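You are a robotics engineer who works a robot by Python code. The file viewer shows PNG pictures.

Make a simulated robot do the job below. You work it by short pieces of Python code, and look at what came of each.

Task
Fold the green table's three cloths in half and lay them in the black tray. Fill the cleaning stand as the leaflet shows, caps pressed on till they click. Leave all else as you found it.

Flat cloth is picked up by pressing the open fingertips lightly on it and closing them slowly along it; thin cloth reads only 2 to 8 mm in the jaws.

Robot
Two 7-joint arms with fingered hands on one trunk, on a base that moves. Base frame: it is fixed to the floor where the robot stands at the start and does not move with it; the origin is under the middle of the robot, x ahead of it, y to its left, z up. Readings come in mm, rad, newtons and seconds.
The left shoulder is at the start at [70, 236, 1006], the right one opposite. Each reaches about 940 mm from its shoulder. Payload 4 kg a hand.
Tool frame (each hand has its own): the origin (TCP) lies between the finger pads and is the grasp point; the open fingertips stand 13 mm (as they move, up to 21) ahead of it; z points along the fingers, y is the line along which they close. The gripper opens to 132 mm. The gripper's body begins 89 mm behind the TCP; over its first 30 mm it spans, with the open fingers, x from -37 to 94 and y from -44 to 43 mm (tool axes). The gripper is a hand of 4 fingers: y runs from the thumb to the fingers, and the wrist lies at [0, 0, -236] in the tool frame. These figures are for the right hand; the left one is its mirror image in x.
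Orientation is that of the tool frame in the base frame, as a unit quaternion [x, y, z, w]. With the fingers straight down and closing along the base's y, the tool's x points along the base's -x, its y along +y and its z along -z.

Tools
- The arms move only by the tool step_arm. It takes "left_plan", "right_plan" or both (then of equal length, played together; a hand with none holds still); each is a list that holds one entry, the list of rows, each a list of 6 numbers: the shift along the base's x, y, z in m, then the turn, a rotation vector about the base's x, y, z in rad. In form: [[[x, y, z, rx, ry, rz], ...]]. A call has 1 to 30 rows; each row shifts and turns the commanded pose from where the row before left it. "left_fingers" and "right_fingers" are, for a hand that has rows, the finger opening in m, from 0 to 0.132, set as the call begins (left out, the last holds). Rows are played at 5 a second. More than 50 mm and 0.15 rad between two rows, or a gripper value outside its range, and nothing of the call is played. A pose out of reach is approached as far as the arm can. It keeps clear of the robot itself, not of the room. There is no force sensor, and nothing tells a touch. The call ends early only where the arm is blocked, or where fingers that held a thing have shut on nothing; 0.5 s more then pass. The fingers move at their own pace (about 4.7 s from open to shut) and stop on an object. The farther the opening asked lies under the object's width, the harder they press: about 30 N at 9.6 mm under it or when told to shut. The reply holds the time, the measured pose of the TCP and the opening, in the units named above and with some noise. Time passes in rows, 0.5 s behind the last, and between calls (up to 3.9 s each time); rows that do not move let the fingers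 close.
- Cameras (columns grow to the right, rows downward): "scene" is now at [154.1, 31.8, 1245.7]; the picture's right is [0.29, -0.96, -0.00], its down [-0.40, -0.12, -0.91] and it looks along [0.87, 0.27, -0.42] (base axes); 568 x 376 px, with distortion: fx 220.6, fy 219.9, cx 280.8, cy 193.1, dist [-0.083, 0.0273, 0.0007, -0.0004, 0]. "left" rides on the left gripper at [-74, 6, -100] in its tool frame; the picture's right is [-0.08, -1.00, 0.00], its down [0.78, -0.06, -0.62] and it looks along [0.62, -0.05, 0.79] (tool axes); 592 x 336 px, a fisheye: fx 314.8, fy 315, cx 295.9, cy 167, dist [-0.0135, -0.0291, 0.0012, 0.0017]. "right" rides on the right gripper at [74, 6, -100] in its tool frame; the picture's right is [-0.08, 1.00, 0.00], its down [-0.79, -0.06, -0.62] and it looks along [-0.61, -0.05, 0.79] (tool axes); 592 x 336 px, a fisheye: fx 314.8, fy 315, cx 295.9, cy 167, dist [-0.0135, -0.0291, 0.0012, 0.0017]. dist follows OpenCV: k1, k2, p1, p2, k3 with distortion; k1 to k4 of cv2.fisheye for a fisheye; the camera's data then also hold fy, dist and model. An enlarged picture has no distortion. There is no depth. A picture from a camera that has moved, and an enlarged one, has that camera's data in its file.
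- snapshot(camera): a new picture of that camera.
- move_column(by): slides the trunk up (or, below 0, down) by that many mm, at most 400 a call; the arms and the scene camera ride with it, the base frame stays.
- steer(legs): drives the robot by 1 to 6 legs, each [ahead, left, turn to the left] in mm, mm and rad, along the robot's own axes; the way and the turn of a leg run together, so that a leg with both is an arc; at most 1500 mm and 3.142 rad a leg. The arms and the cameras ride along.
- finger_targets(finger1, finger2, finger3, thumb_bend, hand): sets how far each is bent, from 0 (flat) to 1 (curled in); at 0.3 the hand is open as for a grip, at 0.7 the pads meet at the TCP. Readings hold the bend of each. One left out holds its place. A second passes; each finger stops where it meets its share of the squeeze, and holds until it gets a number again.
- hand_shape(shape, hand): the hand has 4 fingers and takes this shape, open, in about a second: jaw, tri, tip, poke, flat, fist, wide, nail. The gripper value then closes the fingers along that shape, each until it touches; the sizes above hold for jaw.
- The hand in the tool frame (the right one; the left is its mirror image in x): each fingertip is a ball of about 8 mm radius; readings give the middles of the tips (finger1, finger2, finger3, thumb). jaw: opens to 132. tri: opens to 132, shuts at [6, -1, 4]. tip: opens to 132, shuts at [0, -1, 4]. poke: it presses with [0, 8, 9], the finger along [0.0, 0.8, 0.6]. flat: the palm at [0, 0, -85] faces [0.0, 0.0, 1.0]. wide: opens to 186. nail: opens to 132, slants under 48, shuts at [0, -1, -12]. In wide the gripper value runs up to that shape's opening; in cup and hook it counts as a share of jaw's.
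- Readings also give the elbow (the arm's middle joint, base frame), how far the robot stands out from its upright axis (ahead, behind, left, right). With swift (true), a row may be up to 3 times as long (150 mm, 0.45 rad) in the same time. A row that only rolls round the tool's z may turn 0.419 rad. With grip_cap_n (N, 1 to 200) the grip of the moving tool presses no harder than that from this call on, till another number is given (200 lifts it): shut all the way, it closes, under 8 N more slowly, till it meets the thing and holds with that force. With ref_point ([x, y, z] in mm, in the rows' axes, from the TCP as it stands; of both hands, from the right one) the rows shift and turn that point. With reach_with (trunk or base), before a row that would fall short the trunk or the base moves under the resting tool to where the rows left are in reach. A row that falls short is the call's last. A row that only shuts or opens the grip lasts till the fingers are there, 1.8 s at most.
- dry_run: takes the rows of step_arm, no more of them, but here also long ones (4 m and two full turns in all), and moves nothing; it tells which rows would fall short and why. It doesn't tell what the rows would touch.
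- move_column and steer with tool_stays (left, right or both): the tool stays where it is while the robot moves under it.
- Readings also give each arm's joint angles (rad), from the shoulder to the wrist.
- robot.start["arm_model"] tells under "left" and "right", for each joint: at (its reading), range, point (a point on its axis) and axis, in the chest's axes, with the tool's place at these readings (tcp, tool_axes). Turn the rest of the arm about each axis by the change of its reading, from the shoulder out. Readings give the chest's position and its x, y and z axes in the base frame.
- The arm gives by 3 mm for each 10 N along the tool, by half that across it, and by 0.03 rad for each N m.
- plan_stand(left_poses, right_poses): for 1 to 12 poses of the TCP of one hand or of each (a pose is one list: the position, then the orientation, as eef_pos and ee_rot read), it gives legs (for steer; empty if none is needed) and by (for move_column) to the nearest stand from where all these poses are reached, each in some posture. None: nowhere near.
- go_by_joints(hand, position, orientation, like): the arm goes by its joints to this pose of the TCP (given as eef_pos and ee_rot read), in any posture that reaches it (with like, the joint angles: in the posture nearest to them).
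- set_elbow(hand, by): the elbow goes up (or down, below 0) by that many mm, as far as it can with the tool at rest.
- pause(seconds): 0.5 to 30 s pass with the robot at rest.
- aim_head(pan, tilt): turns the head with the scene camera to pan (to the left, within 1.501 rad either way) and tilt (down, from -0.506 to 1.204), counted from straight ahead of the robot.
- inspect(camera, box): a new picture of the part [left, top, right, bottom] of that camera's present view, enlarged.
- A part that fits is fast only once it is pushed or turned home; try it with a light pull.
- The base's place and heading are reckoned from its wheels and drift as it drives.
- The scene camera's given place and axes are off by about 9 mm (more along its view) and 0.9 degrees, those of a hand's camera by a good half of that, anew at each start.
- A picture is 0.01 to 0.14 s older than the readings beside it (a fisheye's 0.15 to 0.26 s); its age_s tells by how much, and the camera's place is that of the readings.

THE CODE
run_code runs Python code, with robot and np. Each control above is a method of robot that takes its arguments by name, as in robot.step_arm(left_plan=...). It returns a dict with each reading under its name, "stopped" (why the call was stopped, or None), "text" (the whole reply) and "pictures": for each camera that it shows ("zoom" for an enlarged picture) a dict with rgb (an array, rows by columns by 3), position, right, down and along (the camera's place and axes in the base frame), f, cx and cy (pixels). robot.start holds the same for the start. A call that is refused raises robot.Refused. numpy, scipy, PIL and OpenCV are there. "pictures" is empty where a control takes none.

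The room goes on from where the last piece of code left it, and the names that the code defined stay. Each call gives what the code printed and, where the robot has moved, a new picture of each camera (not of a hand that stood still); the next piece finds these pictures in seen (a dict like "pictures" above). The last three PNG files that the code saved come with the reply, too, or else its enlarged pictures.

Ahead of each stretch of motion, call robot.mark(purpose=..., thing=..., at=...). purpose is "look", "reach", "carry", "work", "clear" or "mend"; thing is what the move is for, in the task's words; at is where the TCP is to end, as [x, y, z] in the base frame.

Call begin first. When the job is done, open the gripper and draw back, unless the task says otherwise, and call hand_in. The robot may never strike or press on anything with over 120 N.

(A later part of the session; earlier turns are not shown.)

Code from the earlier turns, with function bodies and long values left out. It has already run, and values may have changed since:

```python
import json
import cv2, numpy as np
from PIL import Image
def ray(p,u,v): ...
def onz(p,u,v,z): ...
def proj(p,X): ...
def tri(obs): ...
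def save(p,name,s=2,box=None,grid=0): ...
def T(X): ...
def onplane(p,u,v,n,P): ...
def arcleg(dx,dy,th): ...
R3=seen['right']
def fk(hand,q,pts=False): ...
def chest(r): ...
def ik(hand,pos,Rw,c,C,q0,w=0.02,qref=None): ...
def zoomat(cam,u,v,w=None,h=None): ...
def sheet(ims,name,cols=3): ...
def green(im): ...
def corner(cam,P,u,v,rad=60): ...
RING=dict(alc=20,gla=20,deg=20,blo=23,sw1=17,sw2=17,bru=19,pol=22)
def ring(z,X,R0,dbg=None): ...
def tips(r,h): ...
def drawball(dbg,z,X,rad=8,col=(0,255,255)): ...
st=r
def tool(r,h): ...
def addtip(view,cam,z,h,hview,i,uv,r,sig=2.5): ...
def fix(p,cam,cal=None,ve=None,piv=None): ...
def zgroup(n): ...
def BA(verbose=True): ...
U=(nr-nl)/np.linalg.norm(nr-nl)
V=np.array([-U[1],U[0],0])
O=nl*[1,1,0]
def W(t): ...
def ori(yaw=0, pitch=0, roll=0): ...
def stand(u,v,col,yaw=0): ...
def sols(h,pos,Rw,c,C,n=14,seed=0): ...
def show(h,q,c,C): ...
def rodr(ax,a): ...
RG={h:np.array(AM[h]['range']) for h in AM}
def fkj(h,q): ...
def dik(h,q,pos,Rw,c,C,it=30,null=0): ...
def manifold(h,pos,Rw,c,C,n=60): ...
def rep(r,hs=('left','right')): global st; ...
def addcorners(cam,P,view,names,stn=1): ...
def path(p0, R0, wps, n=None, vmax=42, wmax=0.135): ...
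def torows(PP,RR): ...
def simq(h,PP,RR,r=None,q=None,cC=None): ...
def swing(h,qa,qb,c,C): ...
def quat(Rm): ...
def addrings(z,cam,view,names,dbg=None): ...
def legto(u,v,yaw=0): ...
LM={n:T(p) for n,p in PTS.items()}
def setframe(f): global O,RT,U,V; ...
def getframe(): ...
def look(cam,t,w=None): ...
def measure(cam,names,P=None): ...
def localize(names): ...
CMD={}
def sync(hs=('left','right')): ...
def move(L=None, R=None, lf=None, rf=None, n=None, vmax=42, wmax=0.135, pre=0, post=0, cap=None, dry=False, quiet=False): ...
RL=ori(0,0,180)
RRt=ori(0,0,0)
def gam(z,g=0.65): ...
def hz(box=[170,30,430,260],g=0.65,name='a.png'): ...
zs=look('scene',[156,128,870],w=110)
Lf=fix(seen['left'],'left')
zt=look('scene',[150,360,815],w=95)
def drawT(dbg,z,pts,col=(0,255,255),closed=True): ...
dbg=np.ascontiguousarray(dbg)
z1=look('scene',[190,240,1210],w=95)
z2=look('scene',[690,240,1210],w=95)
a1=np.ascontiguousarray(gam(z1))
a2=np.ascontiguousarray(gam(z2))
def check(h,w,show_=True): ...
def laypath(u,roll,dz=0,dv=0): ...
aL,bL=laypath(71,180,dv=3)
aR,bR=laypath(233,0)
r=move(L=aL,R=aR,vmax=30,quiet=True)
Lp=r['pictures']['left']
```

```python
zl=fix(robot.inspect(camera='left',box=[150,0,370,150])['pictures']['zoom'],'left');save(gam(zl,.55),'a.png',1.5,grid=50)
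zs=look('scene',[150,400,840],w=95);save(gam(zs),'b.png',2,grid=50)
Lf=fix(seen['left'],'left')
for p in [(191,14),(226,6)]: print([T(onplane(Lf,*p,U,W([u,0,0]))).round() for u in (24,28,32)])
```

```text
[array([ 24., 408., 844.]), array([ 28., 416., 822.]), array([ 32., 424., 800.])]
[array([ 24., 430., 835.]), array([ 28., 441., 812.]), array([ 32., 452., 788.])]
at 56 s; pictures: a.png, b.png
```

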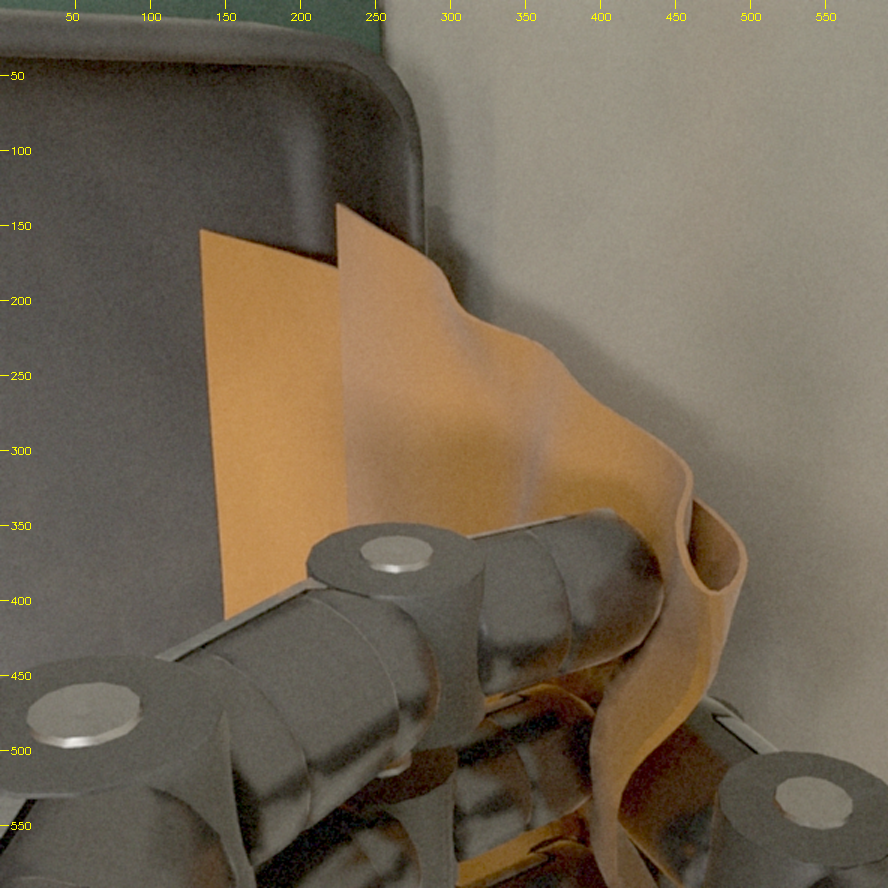

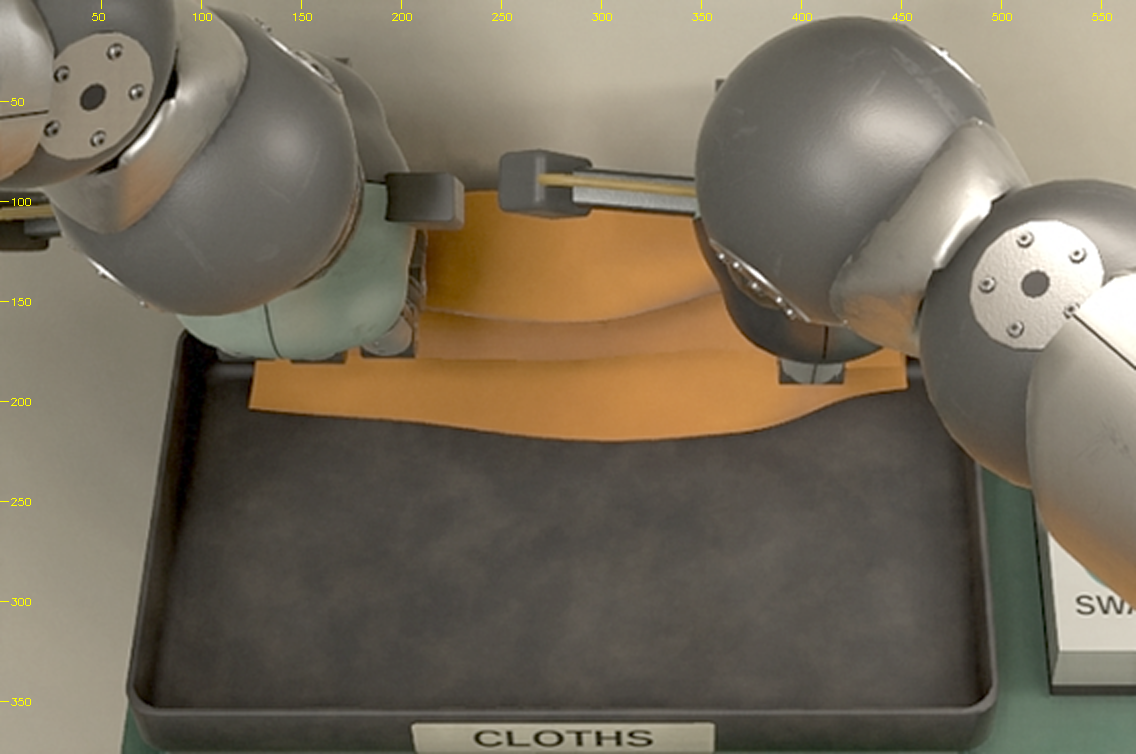

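```python
X,e=tri([(zs,123.5,204),(zl,134,153.5)]);print(T(X),e)
for p in [(123.5,204),(290,219),(453,193)]: print(T(onz(zs,*p,807)).round())
print('near edge', [T(onplane(zs,250,179,V,W([0,v,0]))).round() for v in (415,425,435)])
o_,d_=ray(zl,225,136);print([T(o_+d_*s).round() for s in (150,170,190,210)])
print('loop',[T(ray(zl,475,390)[0]+ray(zl,475,390)[1]*s).round() for s in (80,90,100,110)],T(zl['position']))
zr=fix(robot.inspect(camera='right',box=[120,0,400,260])['pictures']['zoom'],'right');zl2=fix(robot.inspect(camera='left',box=[180,180,400,336])['pictures']['zoom'],'left')
sheet([gam(zr,.55),gam(zl2,.55)],'a.png',2)
```

```text
[ 29.58  419.844 808.747] [1.4, 1.4]
[ 28. 420. 807.]
[152. 406. 807.]
[273. 430. 807.]
near edge [array([124., 415., 842.]), array([123., 425., 830.]), array([122., 435., 817.])]
[array([ 22., 426., 843.]), array([ 25., 434., 825.]), array([ 28., 443., 807.]), array([ 31., 452., 789.])]
loop [array([ 34., 413., 926.]), array([ 38., 420., 919.]), array([ 42., 426., 913.]), array([ 46., 433., 907.])] [ -0.198 361.425 976.319]
at 56 s; pictures: a.png
```

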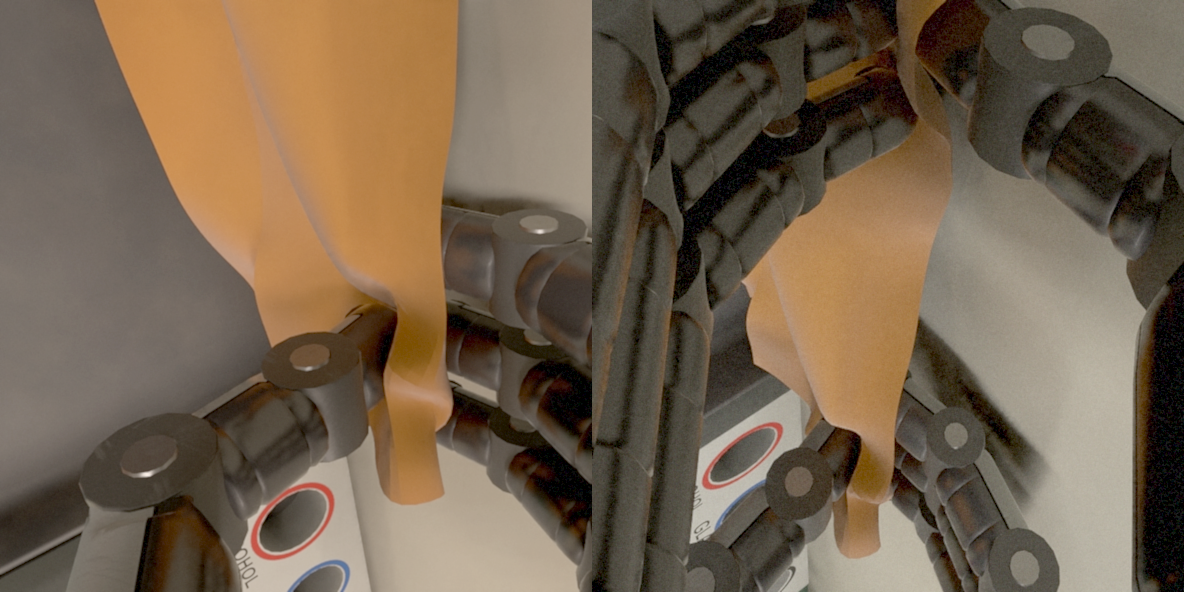

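```python
def lay2(u,roll,dv=0,dz=0):
    return [((u,420+dv,916+dz),ori(0,38,roll)),((u,410+dv,900+dz),ori(0,37,roll)),((u,401+dv,882+dz),ori(0,35,roll)),((u,378+dv,855+dz),ori(0,32,roll)),((u,354+dv,838+dz),ori(0,30,roll)),((u,338+dv,832+dz),ori(0,28,roll))]
check('right',lay2(233,0))
robot.mark(purpose='carry',thing='orange cloth',at=W([233,338,832]).tolist())
r=move(L=lay2(71,180,dv=3),R=lay2(233,0),vmax=11)
hz([100,0,500,336]);save(gam(look('scene',[150,360,820],w=95)),'b.png',2,grid=50)
```

```text
right shelf gap to link axes 89, max u 446, max err 0.1, min margin 0.46 end [ 0.52  0.07 -0.76  1.16 -0.16 -1.13  0.9 ] marg 0.47 elbow [ 446.  -57. 1095.] j5 [ 288.  172. 1050.]
t 59.4 stopped None base [ 208.3 -319. ] 0.4 chest z 1387.5
  left [ 71.9 341.4 831.4] z [-0.     0.47  -0.882] y [-0.006 -0.882 -0.47 ] w 0.6 bend [0.72, 0.7, 0.72, 0.69] q [ 1.23  0.39 -1.92  1.25 -0.66 -0.52 -0.82] elbow [-133.   58. 1266.]
  right [232.8 338.  831.8] z [-0.006  0.474 -0.881] y [0.007 0.881 0.474] w 4.0 bend [0.71, 0.69, 0.7, 0.71] q [ 0.5   0.07 -0.75  1.18 -0.14 -1.12  0.88] elbow [ 447.  -63. 1094.]
   off cmd left [ 0.9  0.4 -0.6] rot [ 0.06  0.17 -0.28] [[-22.6, 3.1, 2.7], [0.2, 7.5, 5.7], [22.6, 3.1, 3.2], [0.4, -8.9, 1.6]]
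   off cmd right [-0.2 -0.  -0.2] rot [ 0.29  0.52 -0.2 ] [[22.3, 7.3, 4.3], [0.3, 9.2, 4.8], [-23.1, 8.0, 4.2], [0.3, -7.3, 2.6]]
at 61 s; pictures: scene, right, left, a.png, b.png
```

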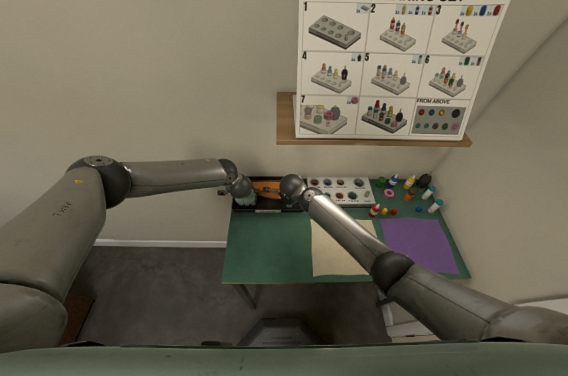

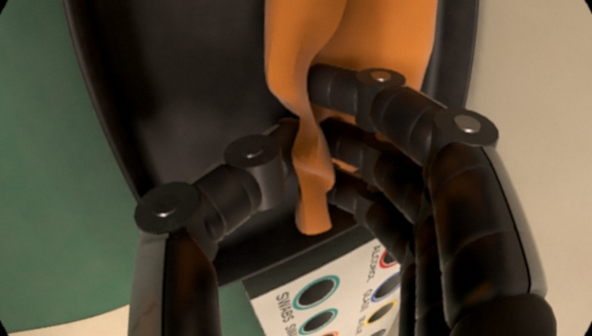

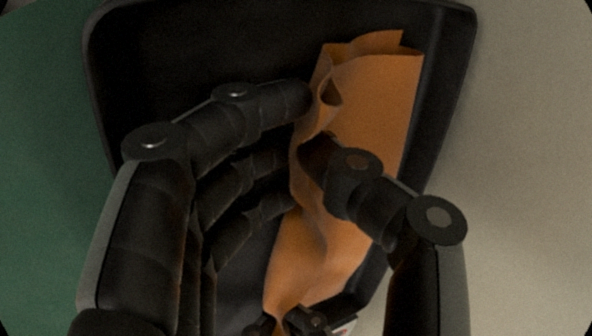

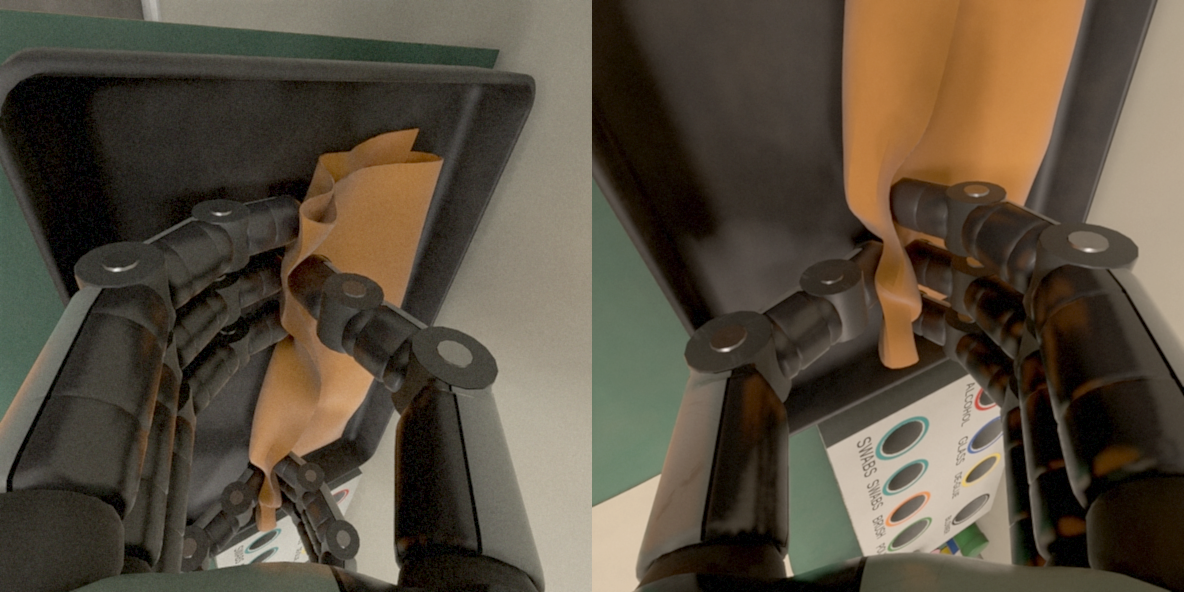

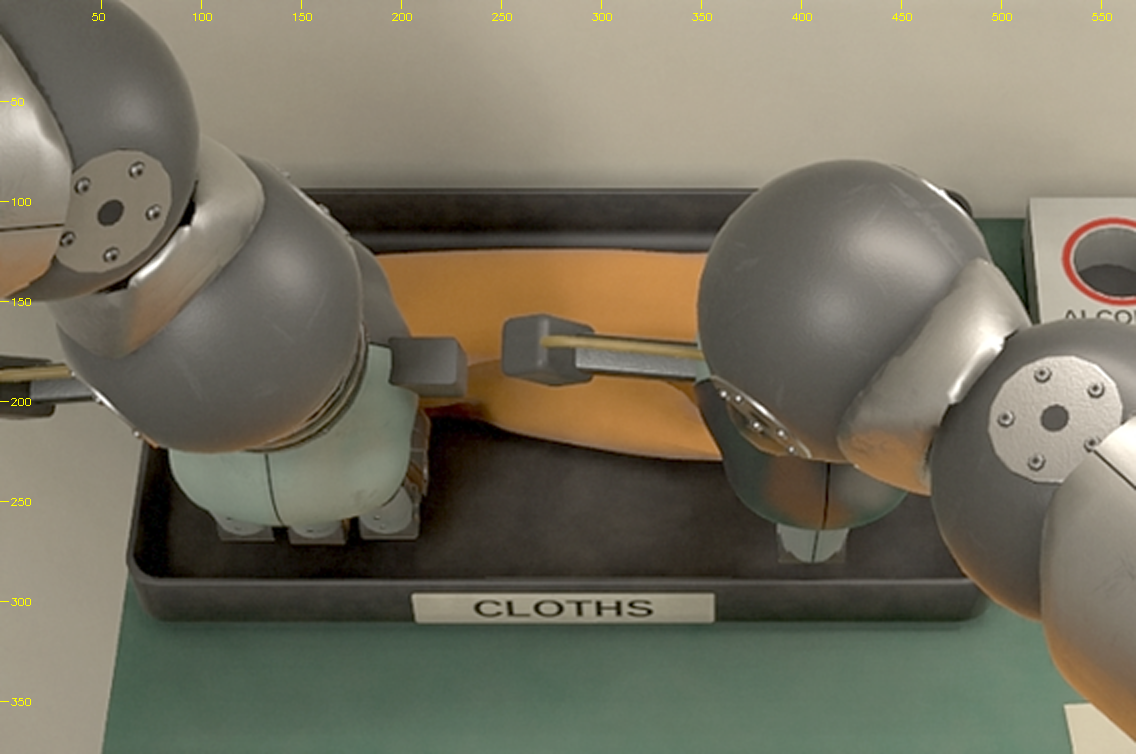

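```python
def intool(P,cam,h,uv,x,r=None):
    r=r or st;p,Rm=tool(r,h);o,d=ray(fix(P,cam),*uv);o=Rm.T@(o-p);d=Rm.T@d;return o+d*(x-o[0])/d[0]
print('shut: finger DIP',intool(seen['right'],'right','right',(381,76),32).round(),'PIP',intool(seen['right'],'right','right',(466,124),33).round())
print('shut: thumb DIP',intool(seen['right'],'right','right',(250,149),10).round(),'PIP',intool(seen['right'],'right','right',(164,206),11).round())
print('open: finger DIP',intool(R3,'right','right',(514,92),32,st3:=dict(right_eef_pos=[876.9,140.6,1045.4],right_ee_rot=[-0.653,0.758,-0.001,0.002])).round(),'PIP',intool(R3,'right','right',(539,142),33,st3).round())
print('open: thumb DIP',intool(R3,'right','right',(120,161),10,st3).round(),'PIP',intool(R3,'right','right',(114,220),11,st3).round())
Lf=fix(seen['left'],'left')
print([T(onz(Lf,*p,808)).round() for p in [(403,30),(423,55),(322,44)]])
```

```text
shut: finger DIP [ 32.  23. -16.] PIP [ 33.  36. -45.]
shut: thumb DIP [ 10. -19. -17.] PIP [ 11. -40. -43.]
open: finger DIP [ 32.  67. -23.] PIP [ 33.  55. -52.]
open: thumb DIP [ 10. -70. -17.] PIP [ 11. -56. -48.]
[array([ 29., 412., 808.]), array([ 43., 433., 808.]), array([ 35., 364., 808.])]
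at 61 s; pictures: none, as the robot has not moved
```

```python
robot.mark(purpose='carry',thing='orange cloth',at=W([233,326,831]).tolist())
r=move(L=[((71,329,831),None)],R=[((233,326,831),None)],n=2,quiet=True)
robot.mark(purpose='clear',thing='orange cloth',at=W([233,300,870]).tolist())
r=move(L=[((71,327,835),None),((71,318,843),None),((71,300,872),ori(0,24,180))],R=[((233,324,835),None),((233,315,843),None),((233,297,872),ori(0,24,0))],n=7,pre=1,lf=24,rf=24,quiet=True)
hz([100,0,500,336]);save(gam(look('scene',[150,360,820],w=95)),'b.png',2,grid=50)
```

```text
t 62.6 stopped None base [ 208.3 -319. ] 0.4 chest z 1387.5
  left [ 71.8 329.3 830.6] z [-0.     0.47  -0.882] y [-0.006 -0.882 -0.47 ] w 0.6 bend [0.72, 0.7, 0.72, 0.69] q [ 1.23  0.41 -1.93  1.3  -0.66 -0.55 -0.81] elbow [-140.   56. 1266.]
  right [233.  326.2 830.3] z [-0.004  0.472 -0.881] y [0.007 0.881 0.472] w 4.0 bend [0.71, 0.69, 0.7, 0.71] q [ 0.48  0.09 -0.76  1.22 -0.13 -1.14  0.89] elbow [ 453.  -71. 1089.]
   off cmd left [ 0.8  0.3 -0.4] rot [ 0.06  0.17 -0.28] 
   off cmd right [-0.   0.2 -0.7] rot [ 0.18  0.4  -0.23] 
t 65.4 stopped None base [ 208.3 -319. ] 0.4 chest z 1387.5
  left [ 71.  300.1 871.6] z [-0.002  0.407 -0.913] y [-0.007 -0.913 -0.407] w 24.4 bend [0.62, 0.62, 0.63, 0.63] q [ 1.29  0.48 -1.86  1.47 -0.86 -0.55 -0.7 ] elbow [-161.   56. 1289.]
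  right [232.7 296.7 871.3] z [-0.006  0.411 -0.912] y [0.006 0.912 0.411] w 23.9 bend [0.63, 0.63, 0.63, 0.63] q [ 0.4   0.07 -0.64  1.42 -0.22 -1.34  0.87] elbow [ 450.  -91. 1078.]
   off cmd left [ 0.   0.1 -0.4] rot [ 0.04  0.24 -0.32] 
   off cmd right [-0.3 -0.3 -0.7] rot [ 0.28  0.46 -0.16]
at 65 s; pictures: scene, right, left, a.png, b.png
```

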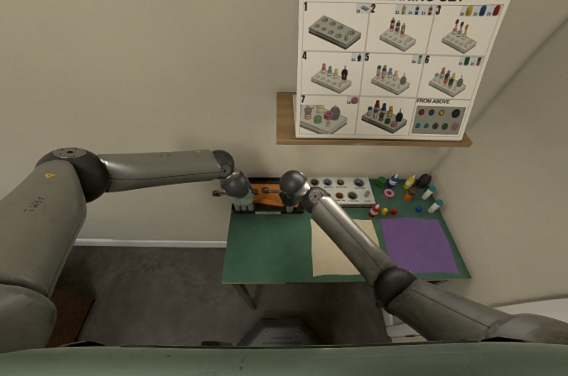

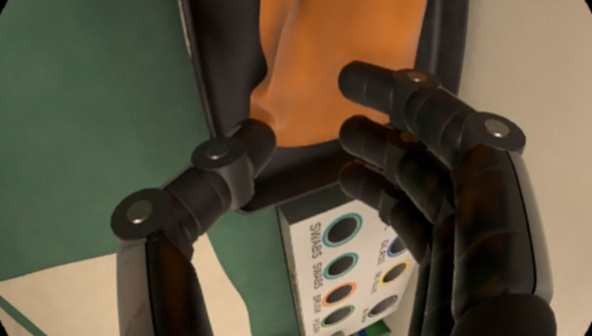

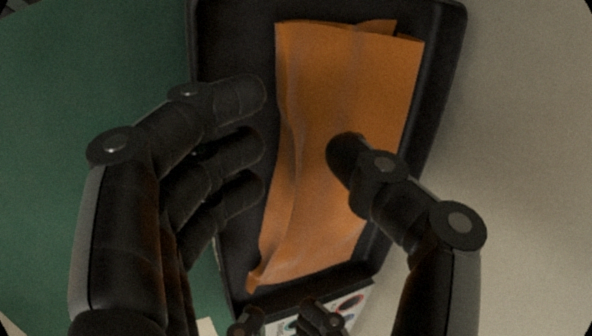

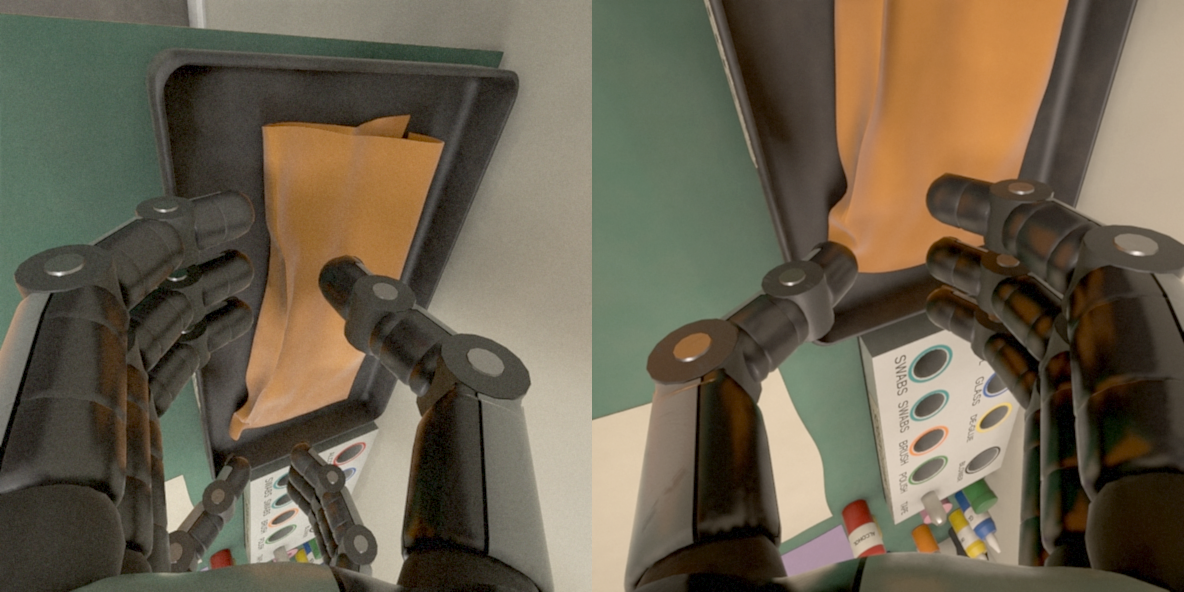

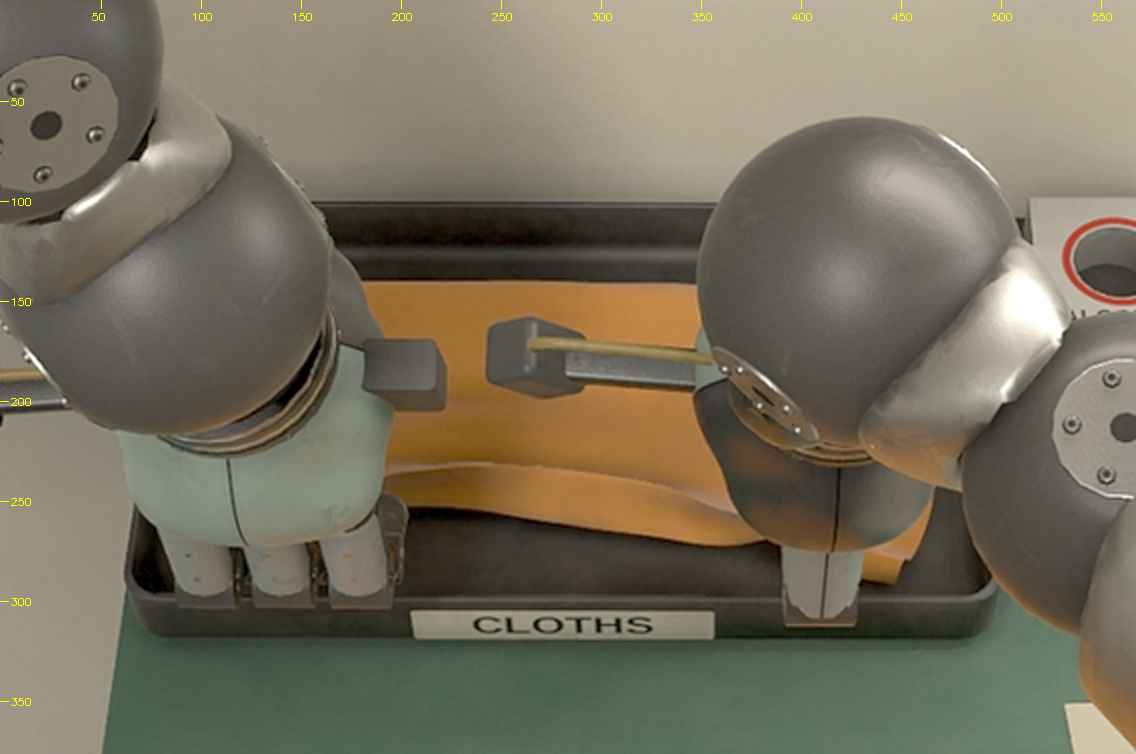

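```python
robot.mark(purpose='reach',thing='white cloth',at=W([517,127,845]).tolist())
r=move(L=[((73,240,880),ori(0,18,180)),((75,133,845),RL)],R=[((235,236,880),ori(0,18,0)),((237,127,845),RRt)],lf=60,rf=60,cap=200,quiet=True)
zo=look('scene',[150,350,815],w=95);save(gam(zo),'a.png',2,grid=50)
b=T(st['robot x, y, heading'][:2]+[0]);hd=np.degrees(st['robot x, y, heading'][2]-np.arctan2(V[1],V[0]))
r=robot.steer(legs=[legto(b[0]+280,b[1],hd)]);rep(r);sync()
```

```text
t 67.1 stopped None base [ 208.3 -319. ] 0.4 chest z 1386.4
  left [ 75.  133.  845.3] z [ 0.  0. -1.] y [-0.005 -1.     0.   ] w 58.8 bend [0.52, 0.52, 0.52, 0.52] q [ 1.23  0.51 -1.83  1.66 -1.16 -0.34 -0.46] elbow [-170.   47. 1273.]
  right [236.5 127.3 844.6] z [-0.008  0.003 -1.   ] y [0.003 1.    0.003] w 59.8 bend [0.52, 0.52, 0.52, 0.52] q [ 0.08 -0.1  -0.39  1.65 -0.31 -1.76  0.71] elbow [ 397. -195. 1045.]
   off cmd left [-0.   0.   0.3] rot [ 0.    0.   -0.31] 
   off cmd right [-0.5  0.3 -0.4] rot [ 0.2   0.47 -0.2 ] 
t 69.5 stopped None base [ 489.3 -321.3] 0.2 chest z 1386.3
  left [355.5 133.9 845.1] z [-0.002 -0.    -1.   ] y [-0.005 -1.     0.   ] w 58.8 bend [0.52, 0.52, 0.52, 0.52] q [ 1.23  0.5  -1.83  1.66 -1.16 -0.33 -0.45] elbow [ 110.   48. 1273.]
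  right [516.5 127.5 845.1] z [-0.004  0.004 -1.   ] y [0.005 1.    0.004] w 59.8 bend [0.52, 0.52, 0.52, 0.52] q [ 0.08 -0.1  -0.4   1.65 -0.31 -1.76  0.71] elbow [ 677. -194. 1046.]
at 70 s; pictures: scene, right, left, a.png
```

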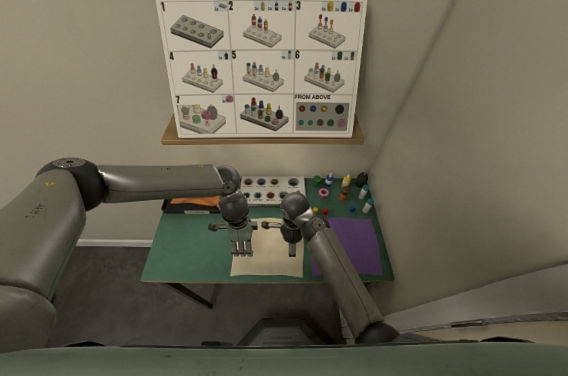

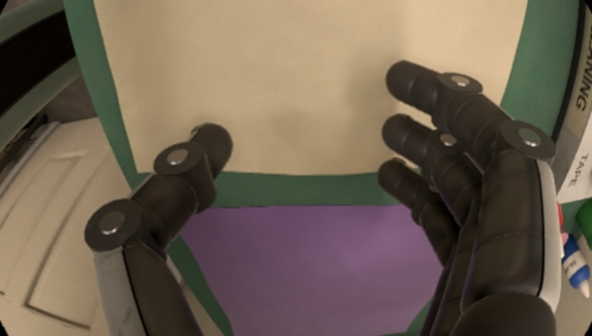

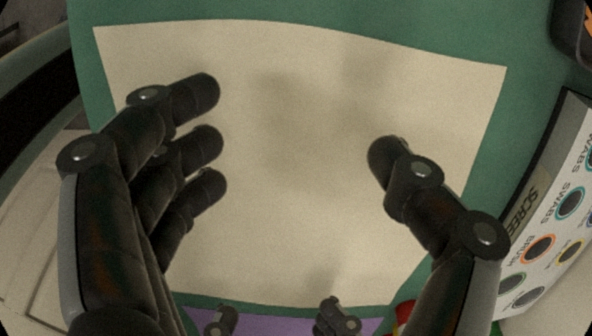

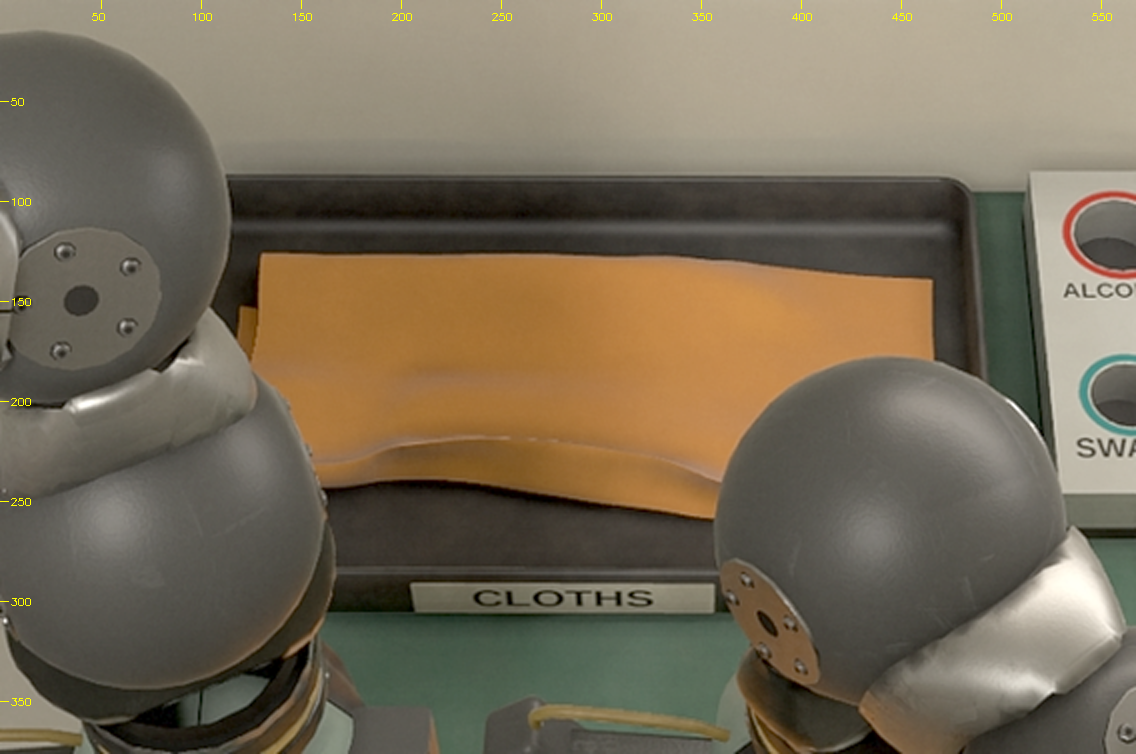

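```python
for n,p in dict(topL=(130,126),botL=(119,153),topR=(466,139),topM=(270,126),creaseL=(165,243),creaseM=(230,239),creaseR=(355,258),rippleM=(250,219)).items(): print(n,T(onz(zo,*p,810)).round())
print('tray back',T(onz(zo,300,87,827)).round(),'front rim',T(onz(zo,300,286,827)).round(),'front bottom',T(onz(zo,180,305,802.5)).round(),'right',T(onz(zo,490,150,827)).round())
d_=localize(list(RING)+['w_nl','w_nr','p_fl','p_fr','p_nr'])
for cam,nm in (('left',['w_nl','w_fl','w_fr']),('right',['w_nr'])):
    m,d2=measure(cam,nm);d_+=d2;print(cam,{n:(T(m[n][0])-LM[n]).round(1).tolist() for n in m})
def outline(P,cam,hue,z=803.6):
    Pf=fix(P,cam);uu,vv=np.meshgrid(np.arange(0,880,1.),np.arange(0,460,1.));X=O+uu[...,None]*U+vv[...,None]*V+[0,0,z]
    uv=proj(Pf,X.reshape(-1,3)).reshape(*uu.shape,2).astype(np.float32);return cv2.remap(np.ascontiguousarray(P['rgb']),uv[...,0],uv[...,1],cv2.INTER_LINEAR)
a_=outline(seen['left'],'left',0);b_=outline(seen['right'],'right',0)
for nm,im,us in (('left',a_,(335,345,355,365,375)),('right',b_,(490,500,510,520,530))):
    for u in us:
        g=green(im)[:,u];ch=np.nonzero(np.diff(g.astype(int)))[0];print(nm,u,ch[:8])
sheet([a_[::-1,250:650],b_[::-1,350:750]],'a.png',2)
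print(T(st['left_eef_pos']),T(st['right_eef_pos']))
```

```text
topL [ 34. 417. 810.]
botL [ 28. 392. 810.]
topR [281. 404. 810.]
topM [137. 417. 810.]
creaseL [ 68. 314. 810.]
creaseM [113. 317. 810.]
creaseR [199. 302. 810.]
rippleM [126. 334. 810.]
tray back [159. 440. 827.] front rim [163. 269. 827.] front bottom [ 81. 269. 802.] right [295. 381. 827.]
p_fl failed
frame change [-2.181  1.491] 0.10865711654754526 {'alc': [-0.0, 0.0], 'gla': [-0.1, -0.1], 'deg': [-0.1, 0.1], 'blo': [-0.2, -0.2], 'sw1': [-0.1, -0.0], 'sw2': [-0.0, 0.1], 'bru': [-0.0, -0.0], 'pol': [0.2, -0.1], 'w_nl': [0.2, 0.6], 'w_nr': [-0.2, -0.0], 'p_fr': [-0.1, -0.1], 'p_nr': [0.6, -0.2]}
w_nl failed
w_fl failed
left {'w_fr': [1.7, 3.5, 0.0]}
right {'w_nr': [2.8, -0.3, 0.0]}
left 335 [  4  27 246 299]
left 345 [  4  28 245 300]
left 355 [  4  29 245 300 374 375]
left 365 [  5  30  37  39 245 301 373 380]
left 375 [  6  15  36  45 246 300 378 385]
right 490 [  3  21 244 297]
right 500 [  3  21 243 296]
right 510 [  3  20 242 297]
right 520 [  4  18 241 296]
right 530 [  4  17 243 297]
[358.165 132.018 845.1  ] [519.085 125.313 845.1  ]
at 70 s; pictures: a.png
```

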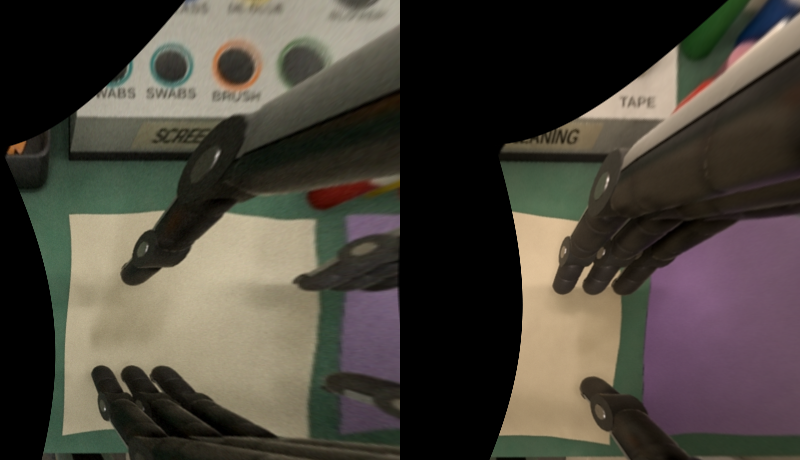

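```python
import os,glob
fs_=sorted(glob.glob('*_left.png'));print(fs_[-6:], len(os.listdir('.')))
im=Image.open(fs_[-2]);print(im.info)
zo2=look('scene',[150,350,815],w=95);save(gam(zo2),'b.png',2,grid=50)
```

```text
[] 10
Traceback (most recent call last):
  File "code47", line 4, in <module>
    im=Image.open(fs_[-2]);print(im.info)
                  ~~~^^^^
IndexError: list index out of range
at 70 s; pictures: none, as the robot has not moved
```

```python
print(os.listdir('.'))
zo2=look('scene',[150,350,815],w=95);save(gam(zo2),'b.png',2,grid=50)
```

```text
['now.json', '.link', '.new', 'a.png', '.mark', 'c.png', '.shown', 'printed.txt', 'pics', 'b.png']
at 70 s; pictures: b.png
```

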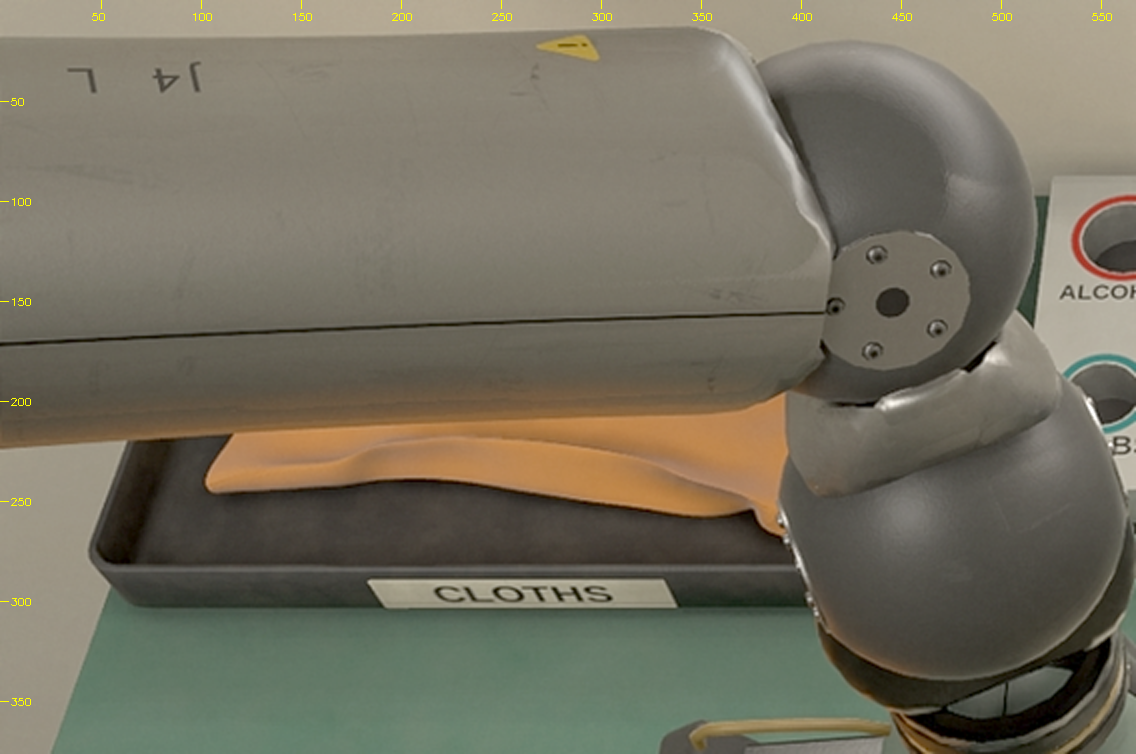

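```python
fs_=sorted(os.listdir('pics'));print(len(fs_),fs_[-45:])
```

```text
422 ['174_left.png', '174_right.json', '174_right.png', '174_scene.json', '174_scene.png', '176_scene.json', '176_scene.png', '177_zoom.json', '177_zoom.png', '179_left.json', '179_left.png', '179_right.json', '179_right.png', '179_scene.json', '179_scene.png', '180_scene.json', '180_scene.png', '181_zoom.json', '181_zoom.png', '182_zoom.json', '182_zoom.png', '183_zoom.json', '183_zoom.png', '184_zoom.json', '184_zoom.png', '185_zoom.json', '185_zoom.png', '186_zoom.json', '186_zoom.png', '187_left.json', '187_left.png', '188_zoom.json', '188_zoom.png', '189_zoom.json', '189_zoom.png', '190_zoom.json', '190_zoom.png', '191_right.json', '191_right.png', '192_zoom.json', '192_zoom.png', '193_scene.json', '193_scene.png', '194_zoom.json', '194_zoom.png']
at 70 s; pictures: none, as the robot has not moved
```

```python
def load(n):
    d=json.load(open(f'pics/{n}.json'));d['rgb']=np.array(Image.open(f'pics/{n}.png').convert('RGB'))
    for k in ('position','right','down','along'): d[k]=np.array(d[k],float)
    return d
print([f for f in fs_ if f.endswith('png') and f[:3]>'163' and f[:3]<'178'])
print(json.load(open('pics/174_left.json')))
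def topview(Pf,u0,u1,v0,v1,z,s=3):
    uu,vv=np.meshgrid(np.arange(u0,u1,1/s),np.arange(v1,v0,-1/s));X=O+uu[...,None]*U+vv[...,None]*V+[0,0,z]
    uv=proj(Pf,X.reshape(-1,3)).reshape(*uu.shape,2).astype(np.float32);im=cv2.remap(gam(Pf),uv[...,0],uv[...,1],cv2.INTER_CUBIC)
    for u in range(-(-u0//20)*20,u1,20): cv2.line(im,(int((u-u0)*s),0),(int((u-u0)*s),8),(255,255,0));cv2.putText(im,str(u),(int((u-u0)*s)-10,20),0,.35,(255,255,0))
    for v in range(-(-v0//20)*20,v1,20): cv2.line(im,(0,int((v1-v)*s)),(8,int((v1-v)*s)),(255,255,0));cv2.putText(im,str(v),(10,int((v1-v)*s)+4),0,.35,(255,255,0))
    return im
sheet([topview(fix(load('174_left'),'left'),0,300,260,450,809),topview(fix(load('174_right'),'right'),0,300,260,450,809)],'a.png',1)
```

```text
['164_zoom.png', '165_scene.png', '166_zoom.png', '167_left.png', '167_right.png', '167_scene.png', '170_zoom.png', '171_zoom.png', '172_scene.png', '173_zoom.png', '174_left.png', '174_right.png', '174_scene.png', '176_scene.png', '177_zoom.png']
{'position': [482.4, 317.5, 960.9], 'right': [0.056, 0.9128, 0.4045], 'down': [0.7515, -0.3052, 0.5848], 'along': [0.6573, 0.2713, -0.7031], 'f': 314.8, 'cx': 295.9, 'cy': 167.0, 'fy': 315.0, 'dist': [-0.0135, -0.0291, 0.0012, 0.0017], 'model': 'fisheye', 'age_s': 0.239}
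at 70 s; pictures: a.png
```

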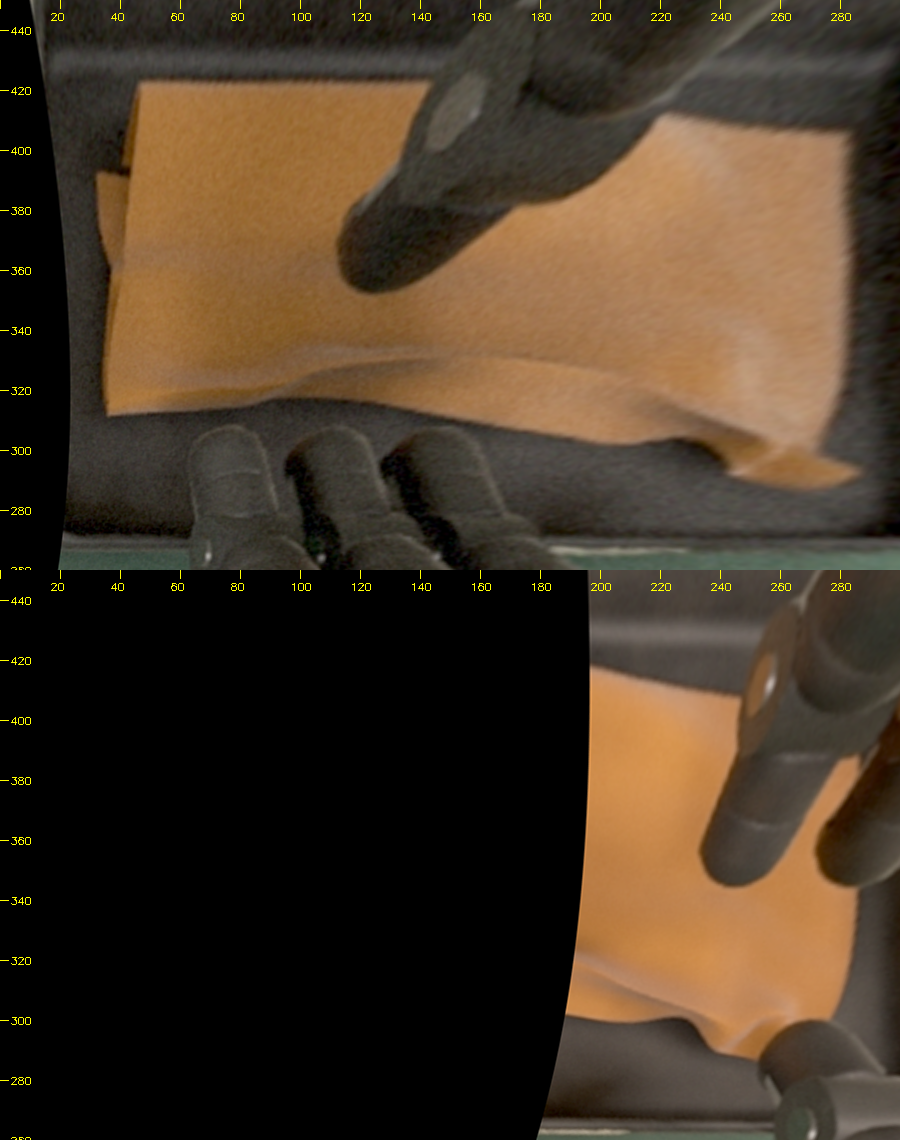

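```python
a_=load('170_zoom');b_=load('171_zoom')
save(gam(a_,.6),'a.png',4,box=[220,90,470,250]);save(gam(a_,.6),'b.png',4,box=[210,250,420,460])
print([f for f in fs_ if f.endswith('png') and f[:3]>'150' and f[:3]<'166'])
```

```text
['151_scene.png', '152_zoom.png', '154_left.png', '154_right.png', '154_scene.png', '156_left.png', '156_right.png', '156_scene.png', '157_zoom.png', '158_scene.png', '159_zoom.png', '160_zoom.png', '161_zoom.png', '163_zoom.png', '164_zoom.png', '165_scene.png']
at 70 s; pictures: a.png, b.png
```

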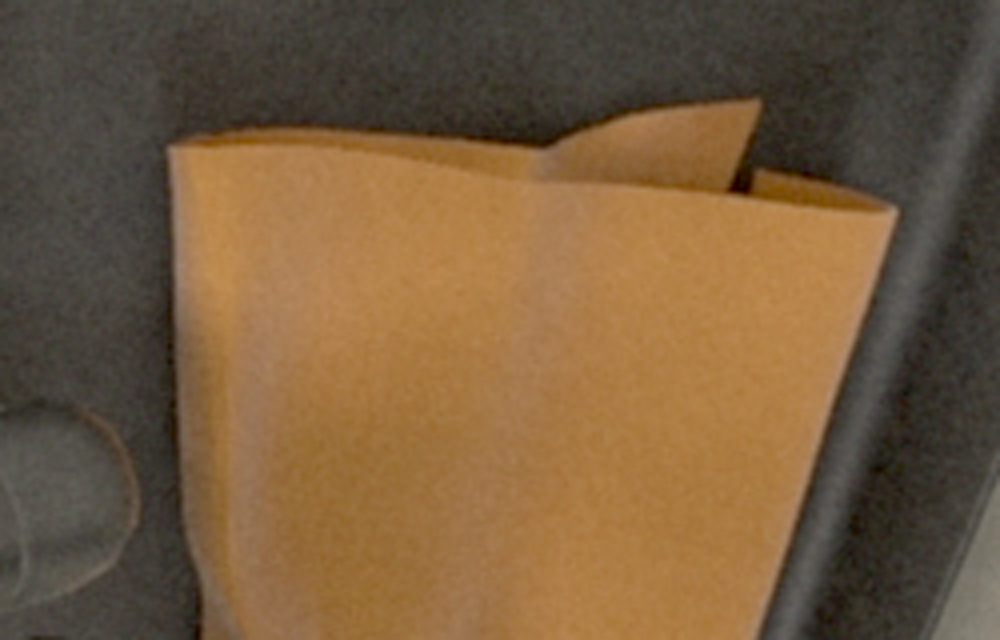

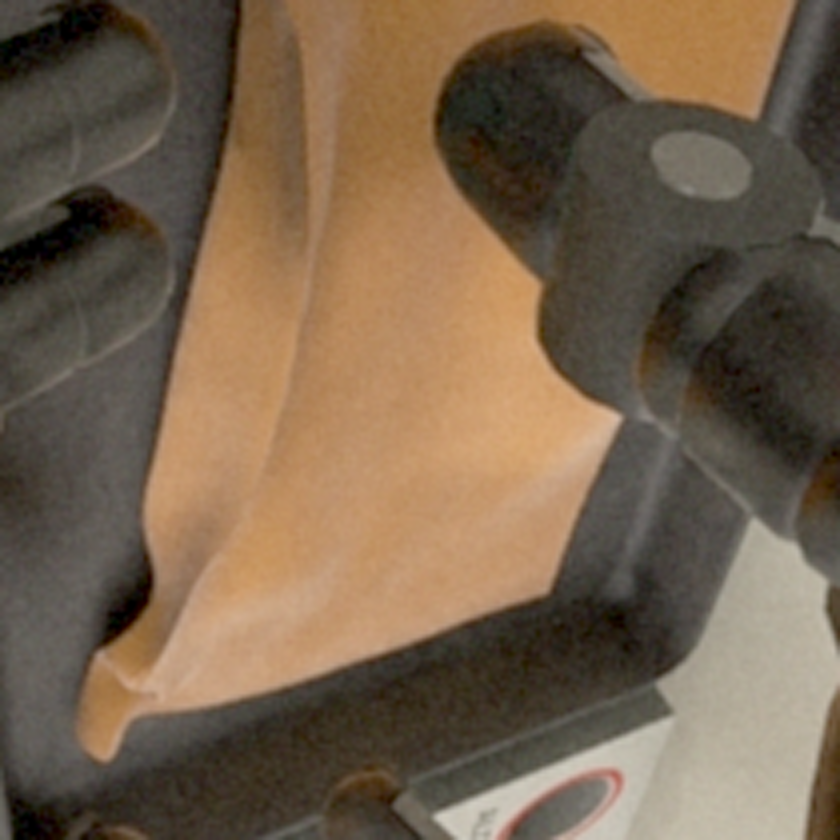

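```python
print([f for f in fs_ if f.endswith('left.png') and f[:3]>'100'])
fcur=getframe();fA_=fcur-np.array([-2.181,1.491,np.radians(0.10866)]);setframe(fA_)
ls=[f[:-4] for f in fs_ if f.endswith('left.png') and '105'<f[:3]<'150']
for n in ls: print(n,T(load(n)['position']).round(1))
setframe(fcur)
```

```text
['105_left.png', '109_left.png', '115_left.png', '121_left.png', '128_left.png', '133_left.png', '137_left.png', '144_left.png', '154_left.png', '156_left.png', '167_left.png', '174_left.png', '179_left.png', '187_left.png']
109_left [  3.1 127.9 916.3]
115_left [  3.8 130.7 916.9]
121_left [  3.7 131.2 917.4]
128_left [  1.4 127.5 918. ]
133_left [  2.4 113.5 917.4]
137_left [  2.8 112.5 915.7]
144_left [  -1.8  100.  1030.9]
at 70 s; pictures: none, as the robot has not moved
```

```python
setframe(fA_)
ims=[topview(fix(load(n),'left'),0,180,20,250,804,s=2.5) for n in ('133_left','137_left')]+[topview(fix(load(n),'right'),140,320,20,250,804,s=2.5) for n in ('133_right','137_right')]
sheet(ims,'a.png',2)
setframe(fcur)
```

```text
at 70 s; pictures: a.png
```

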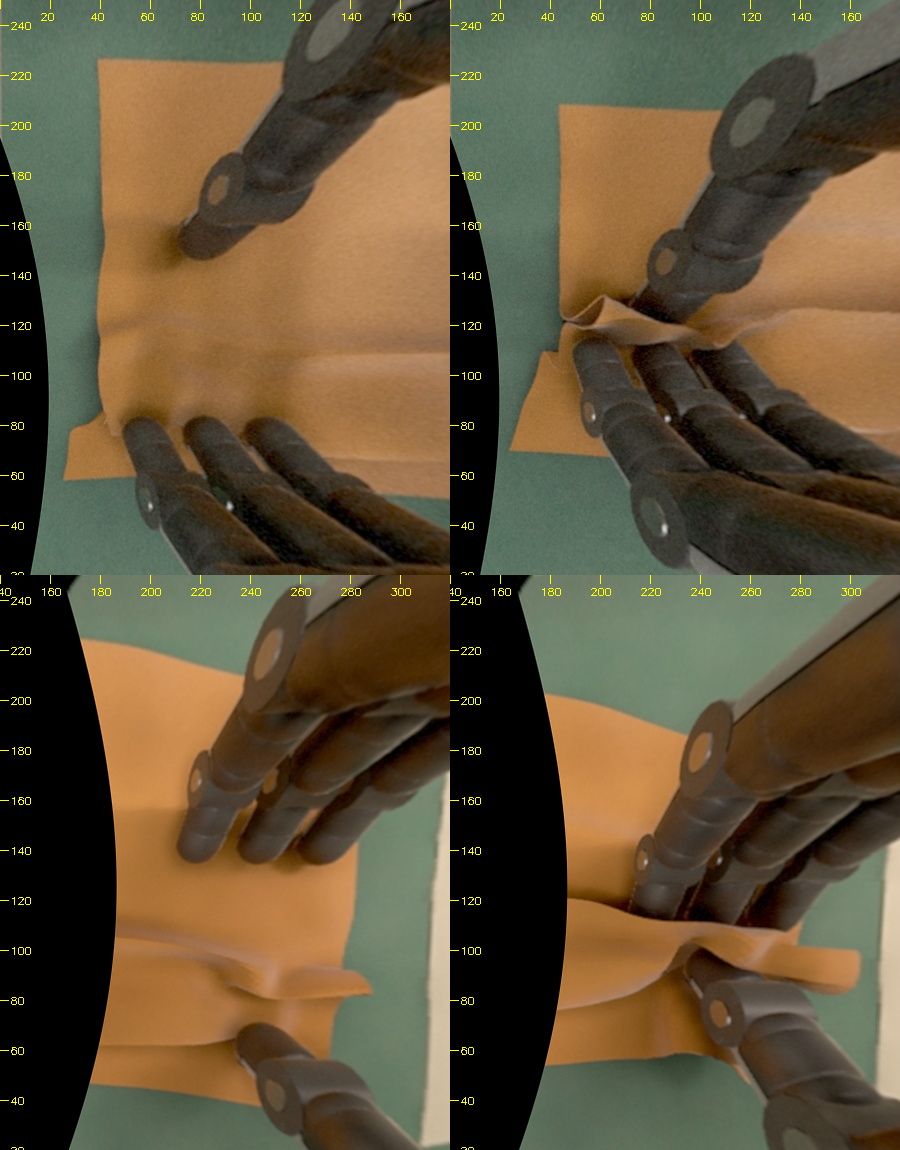

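```python
sync()
w=[((300,200,880),RL),((170,320,875),RL),((125,355,840),RL),((125,355,827),RL)]
check('left',w)
robot.mark(purpose='mend',thing='orange cloth',at=W([125,355,827]).tolist())
r=move(L=w,lf=16)
zl=fix(robot.inspect(camera='left',box=[130,0,470,260])['pictures']['zoom'],'left');save(gam(zl,.6),'a.png',1.6)
zo3=look('scene',[170,350,815],w=95);save(gam(zo3),'b.png',2,grid=50)
```

```text
left shelf gap to link axes 0, max u 359, max err 69.6, min margin 0.00 end [ 1.22  0.18 -2.57  0.23 -0.54  0.9  -0.76] marg 0.00 elbow [ 208.   63. 1243.] j5 [ 176.  315. 1120.]
t 70.6 stopped stopped in row 4 (left hand): the arm was blocked; the commanded pose is now the measured one base [ 490.7 -323.2] 0.1 chest z 1386.9
  left [323.  164.4 864.7] z [-0.007 -0.016 -1.   ] y [-0.023 -1.     0.017] w 25.8 bend [0.63, 0.63, 0.63, 0.62] q [ 1.28  0.55 -1.82  1.6  -1.19 -0.25 -0.56] elbow [  97.   45. 1291.]
   ['stopped in row 4 (left hand): the arm was blocked; the commanded pose is now the measured one']
   off cmd left [ 198.  -190.6   37.7] rot [-0.95  0.4  -1.22] [[-22.7, 19.6, 5.4], [0.2, 19.7, 5.9], [22.1, 20.0, 4.7], [0.4, -20.8, 3.0]]
at 71 s; pictures: scene, left, a.png, b.png
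```

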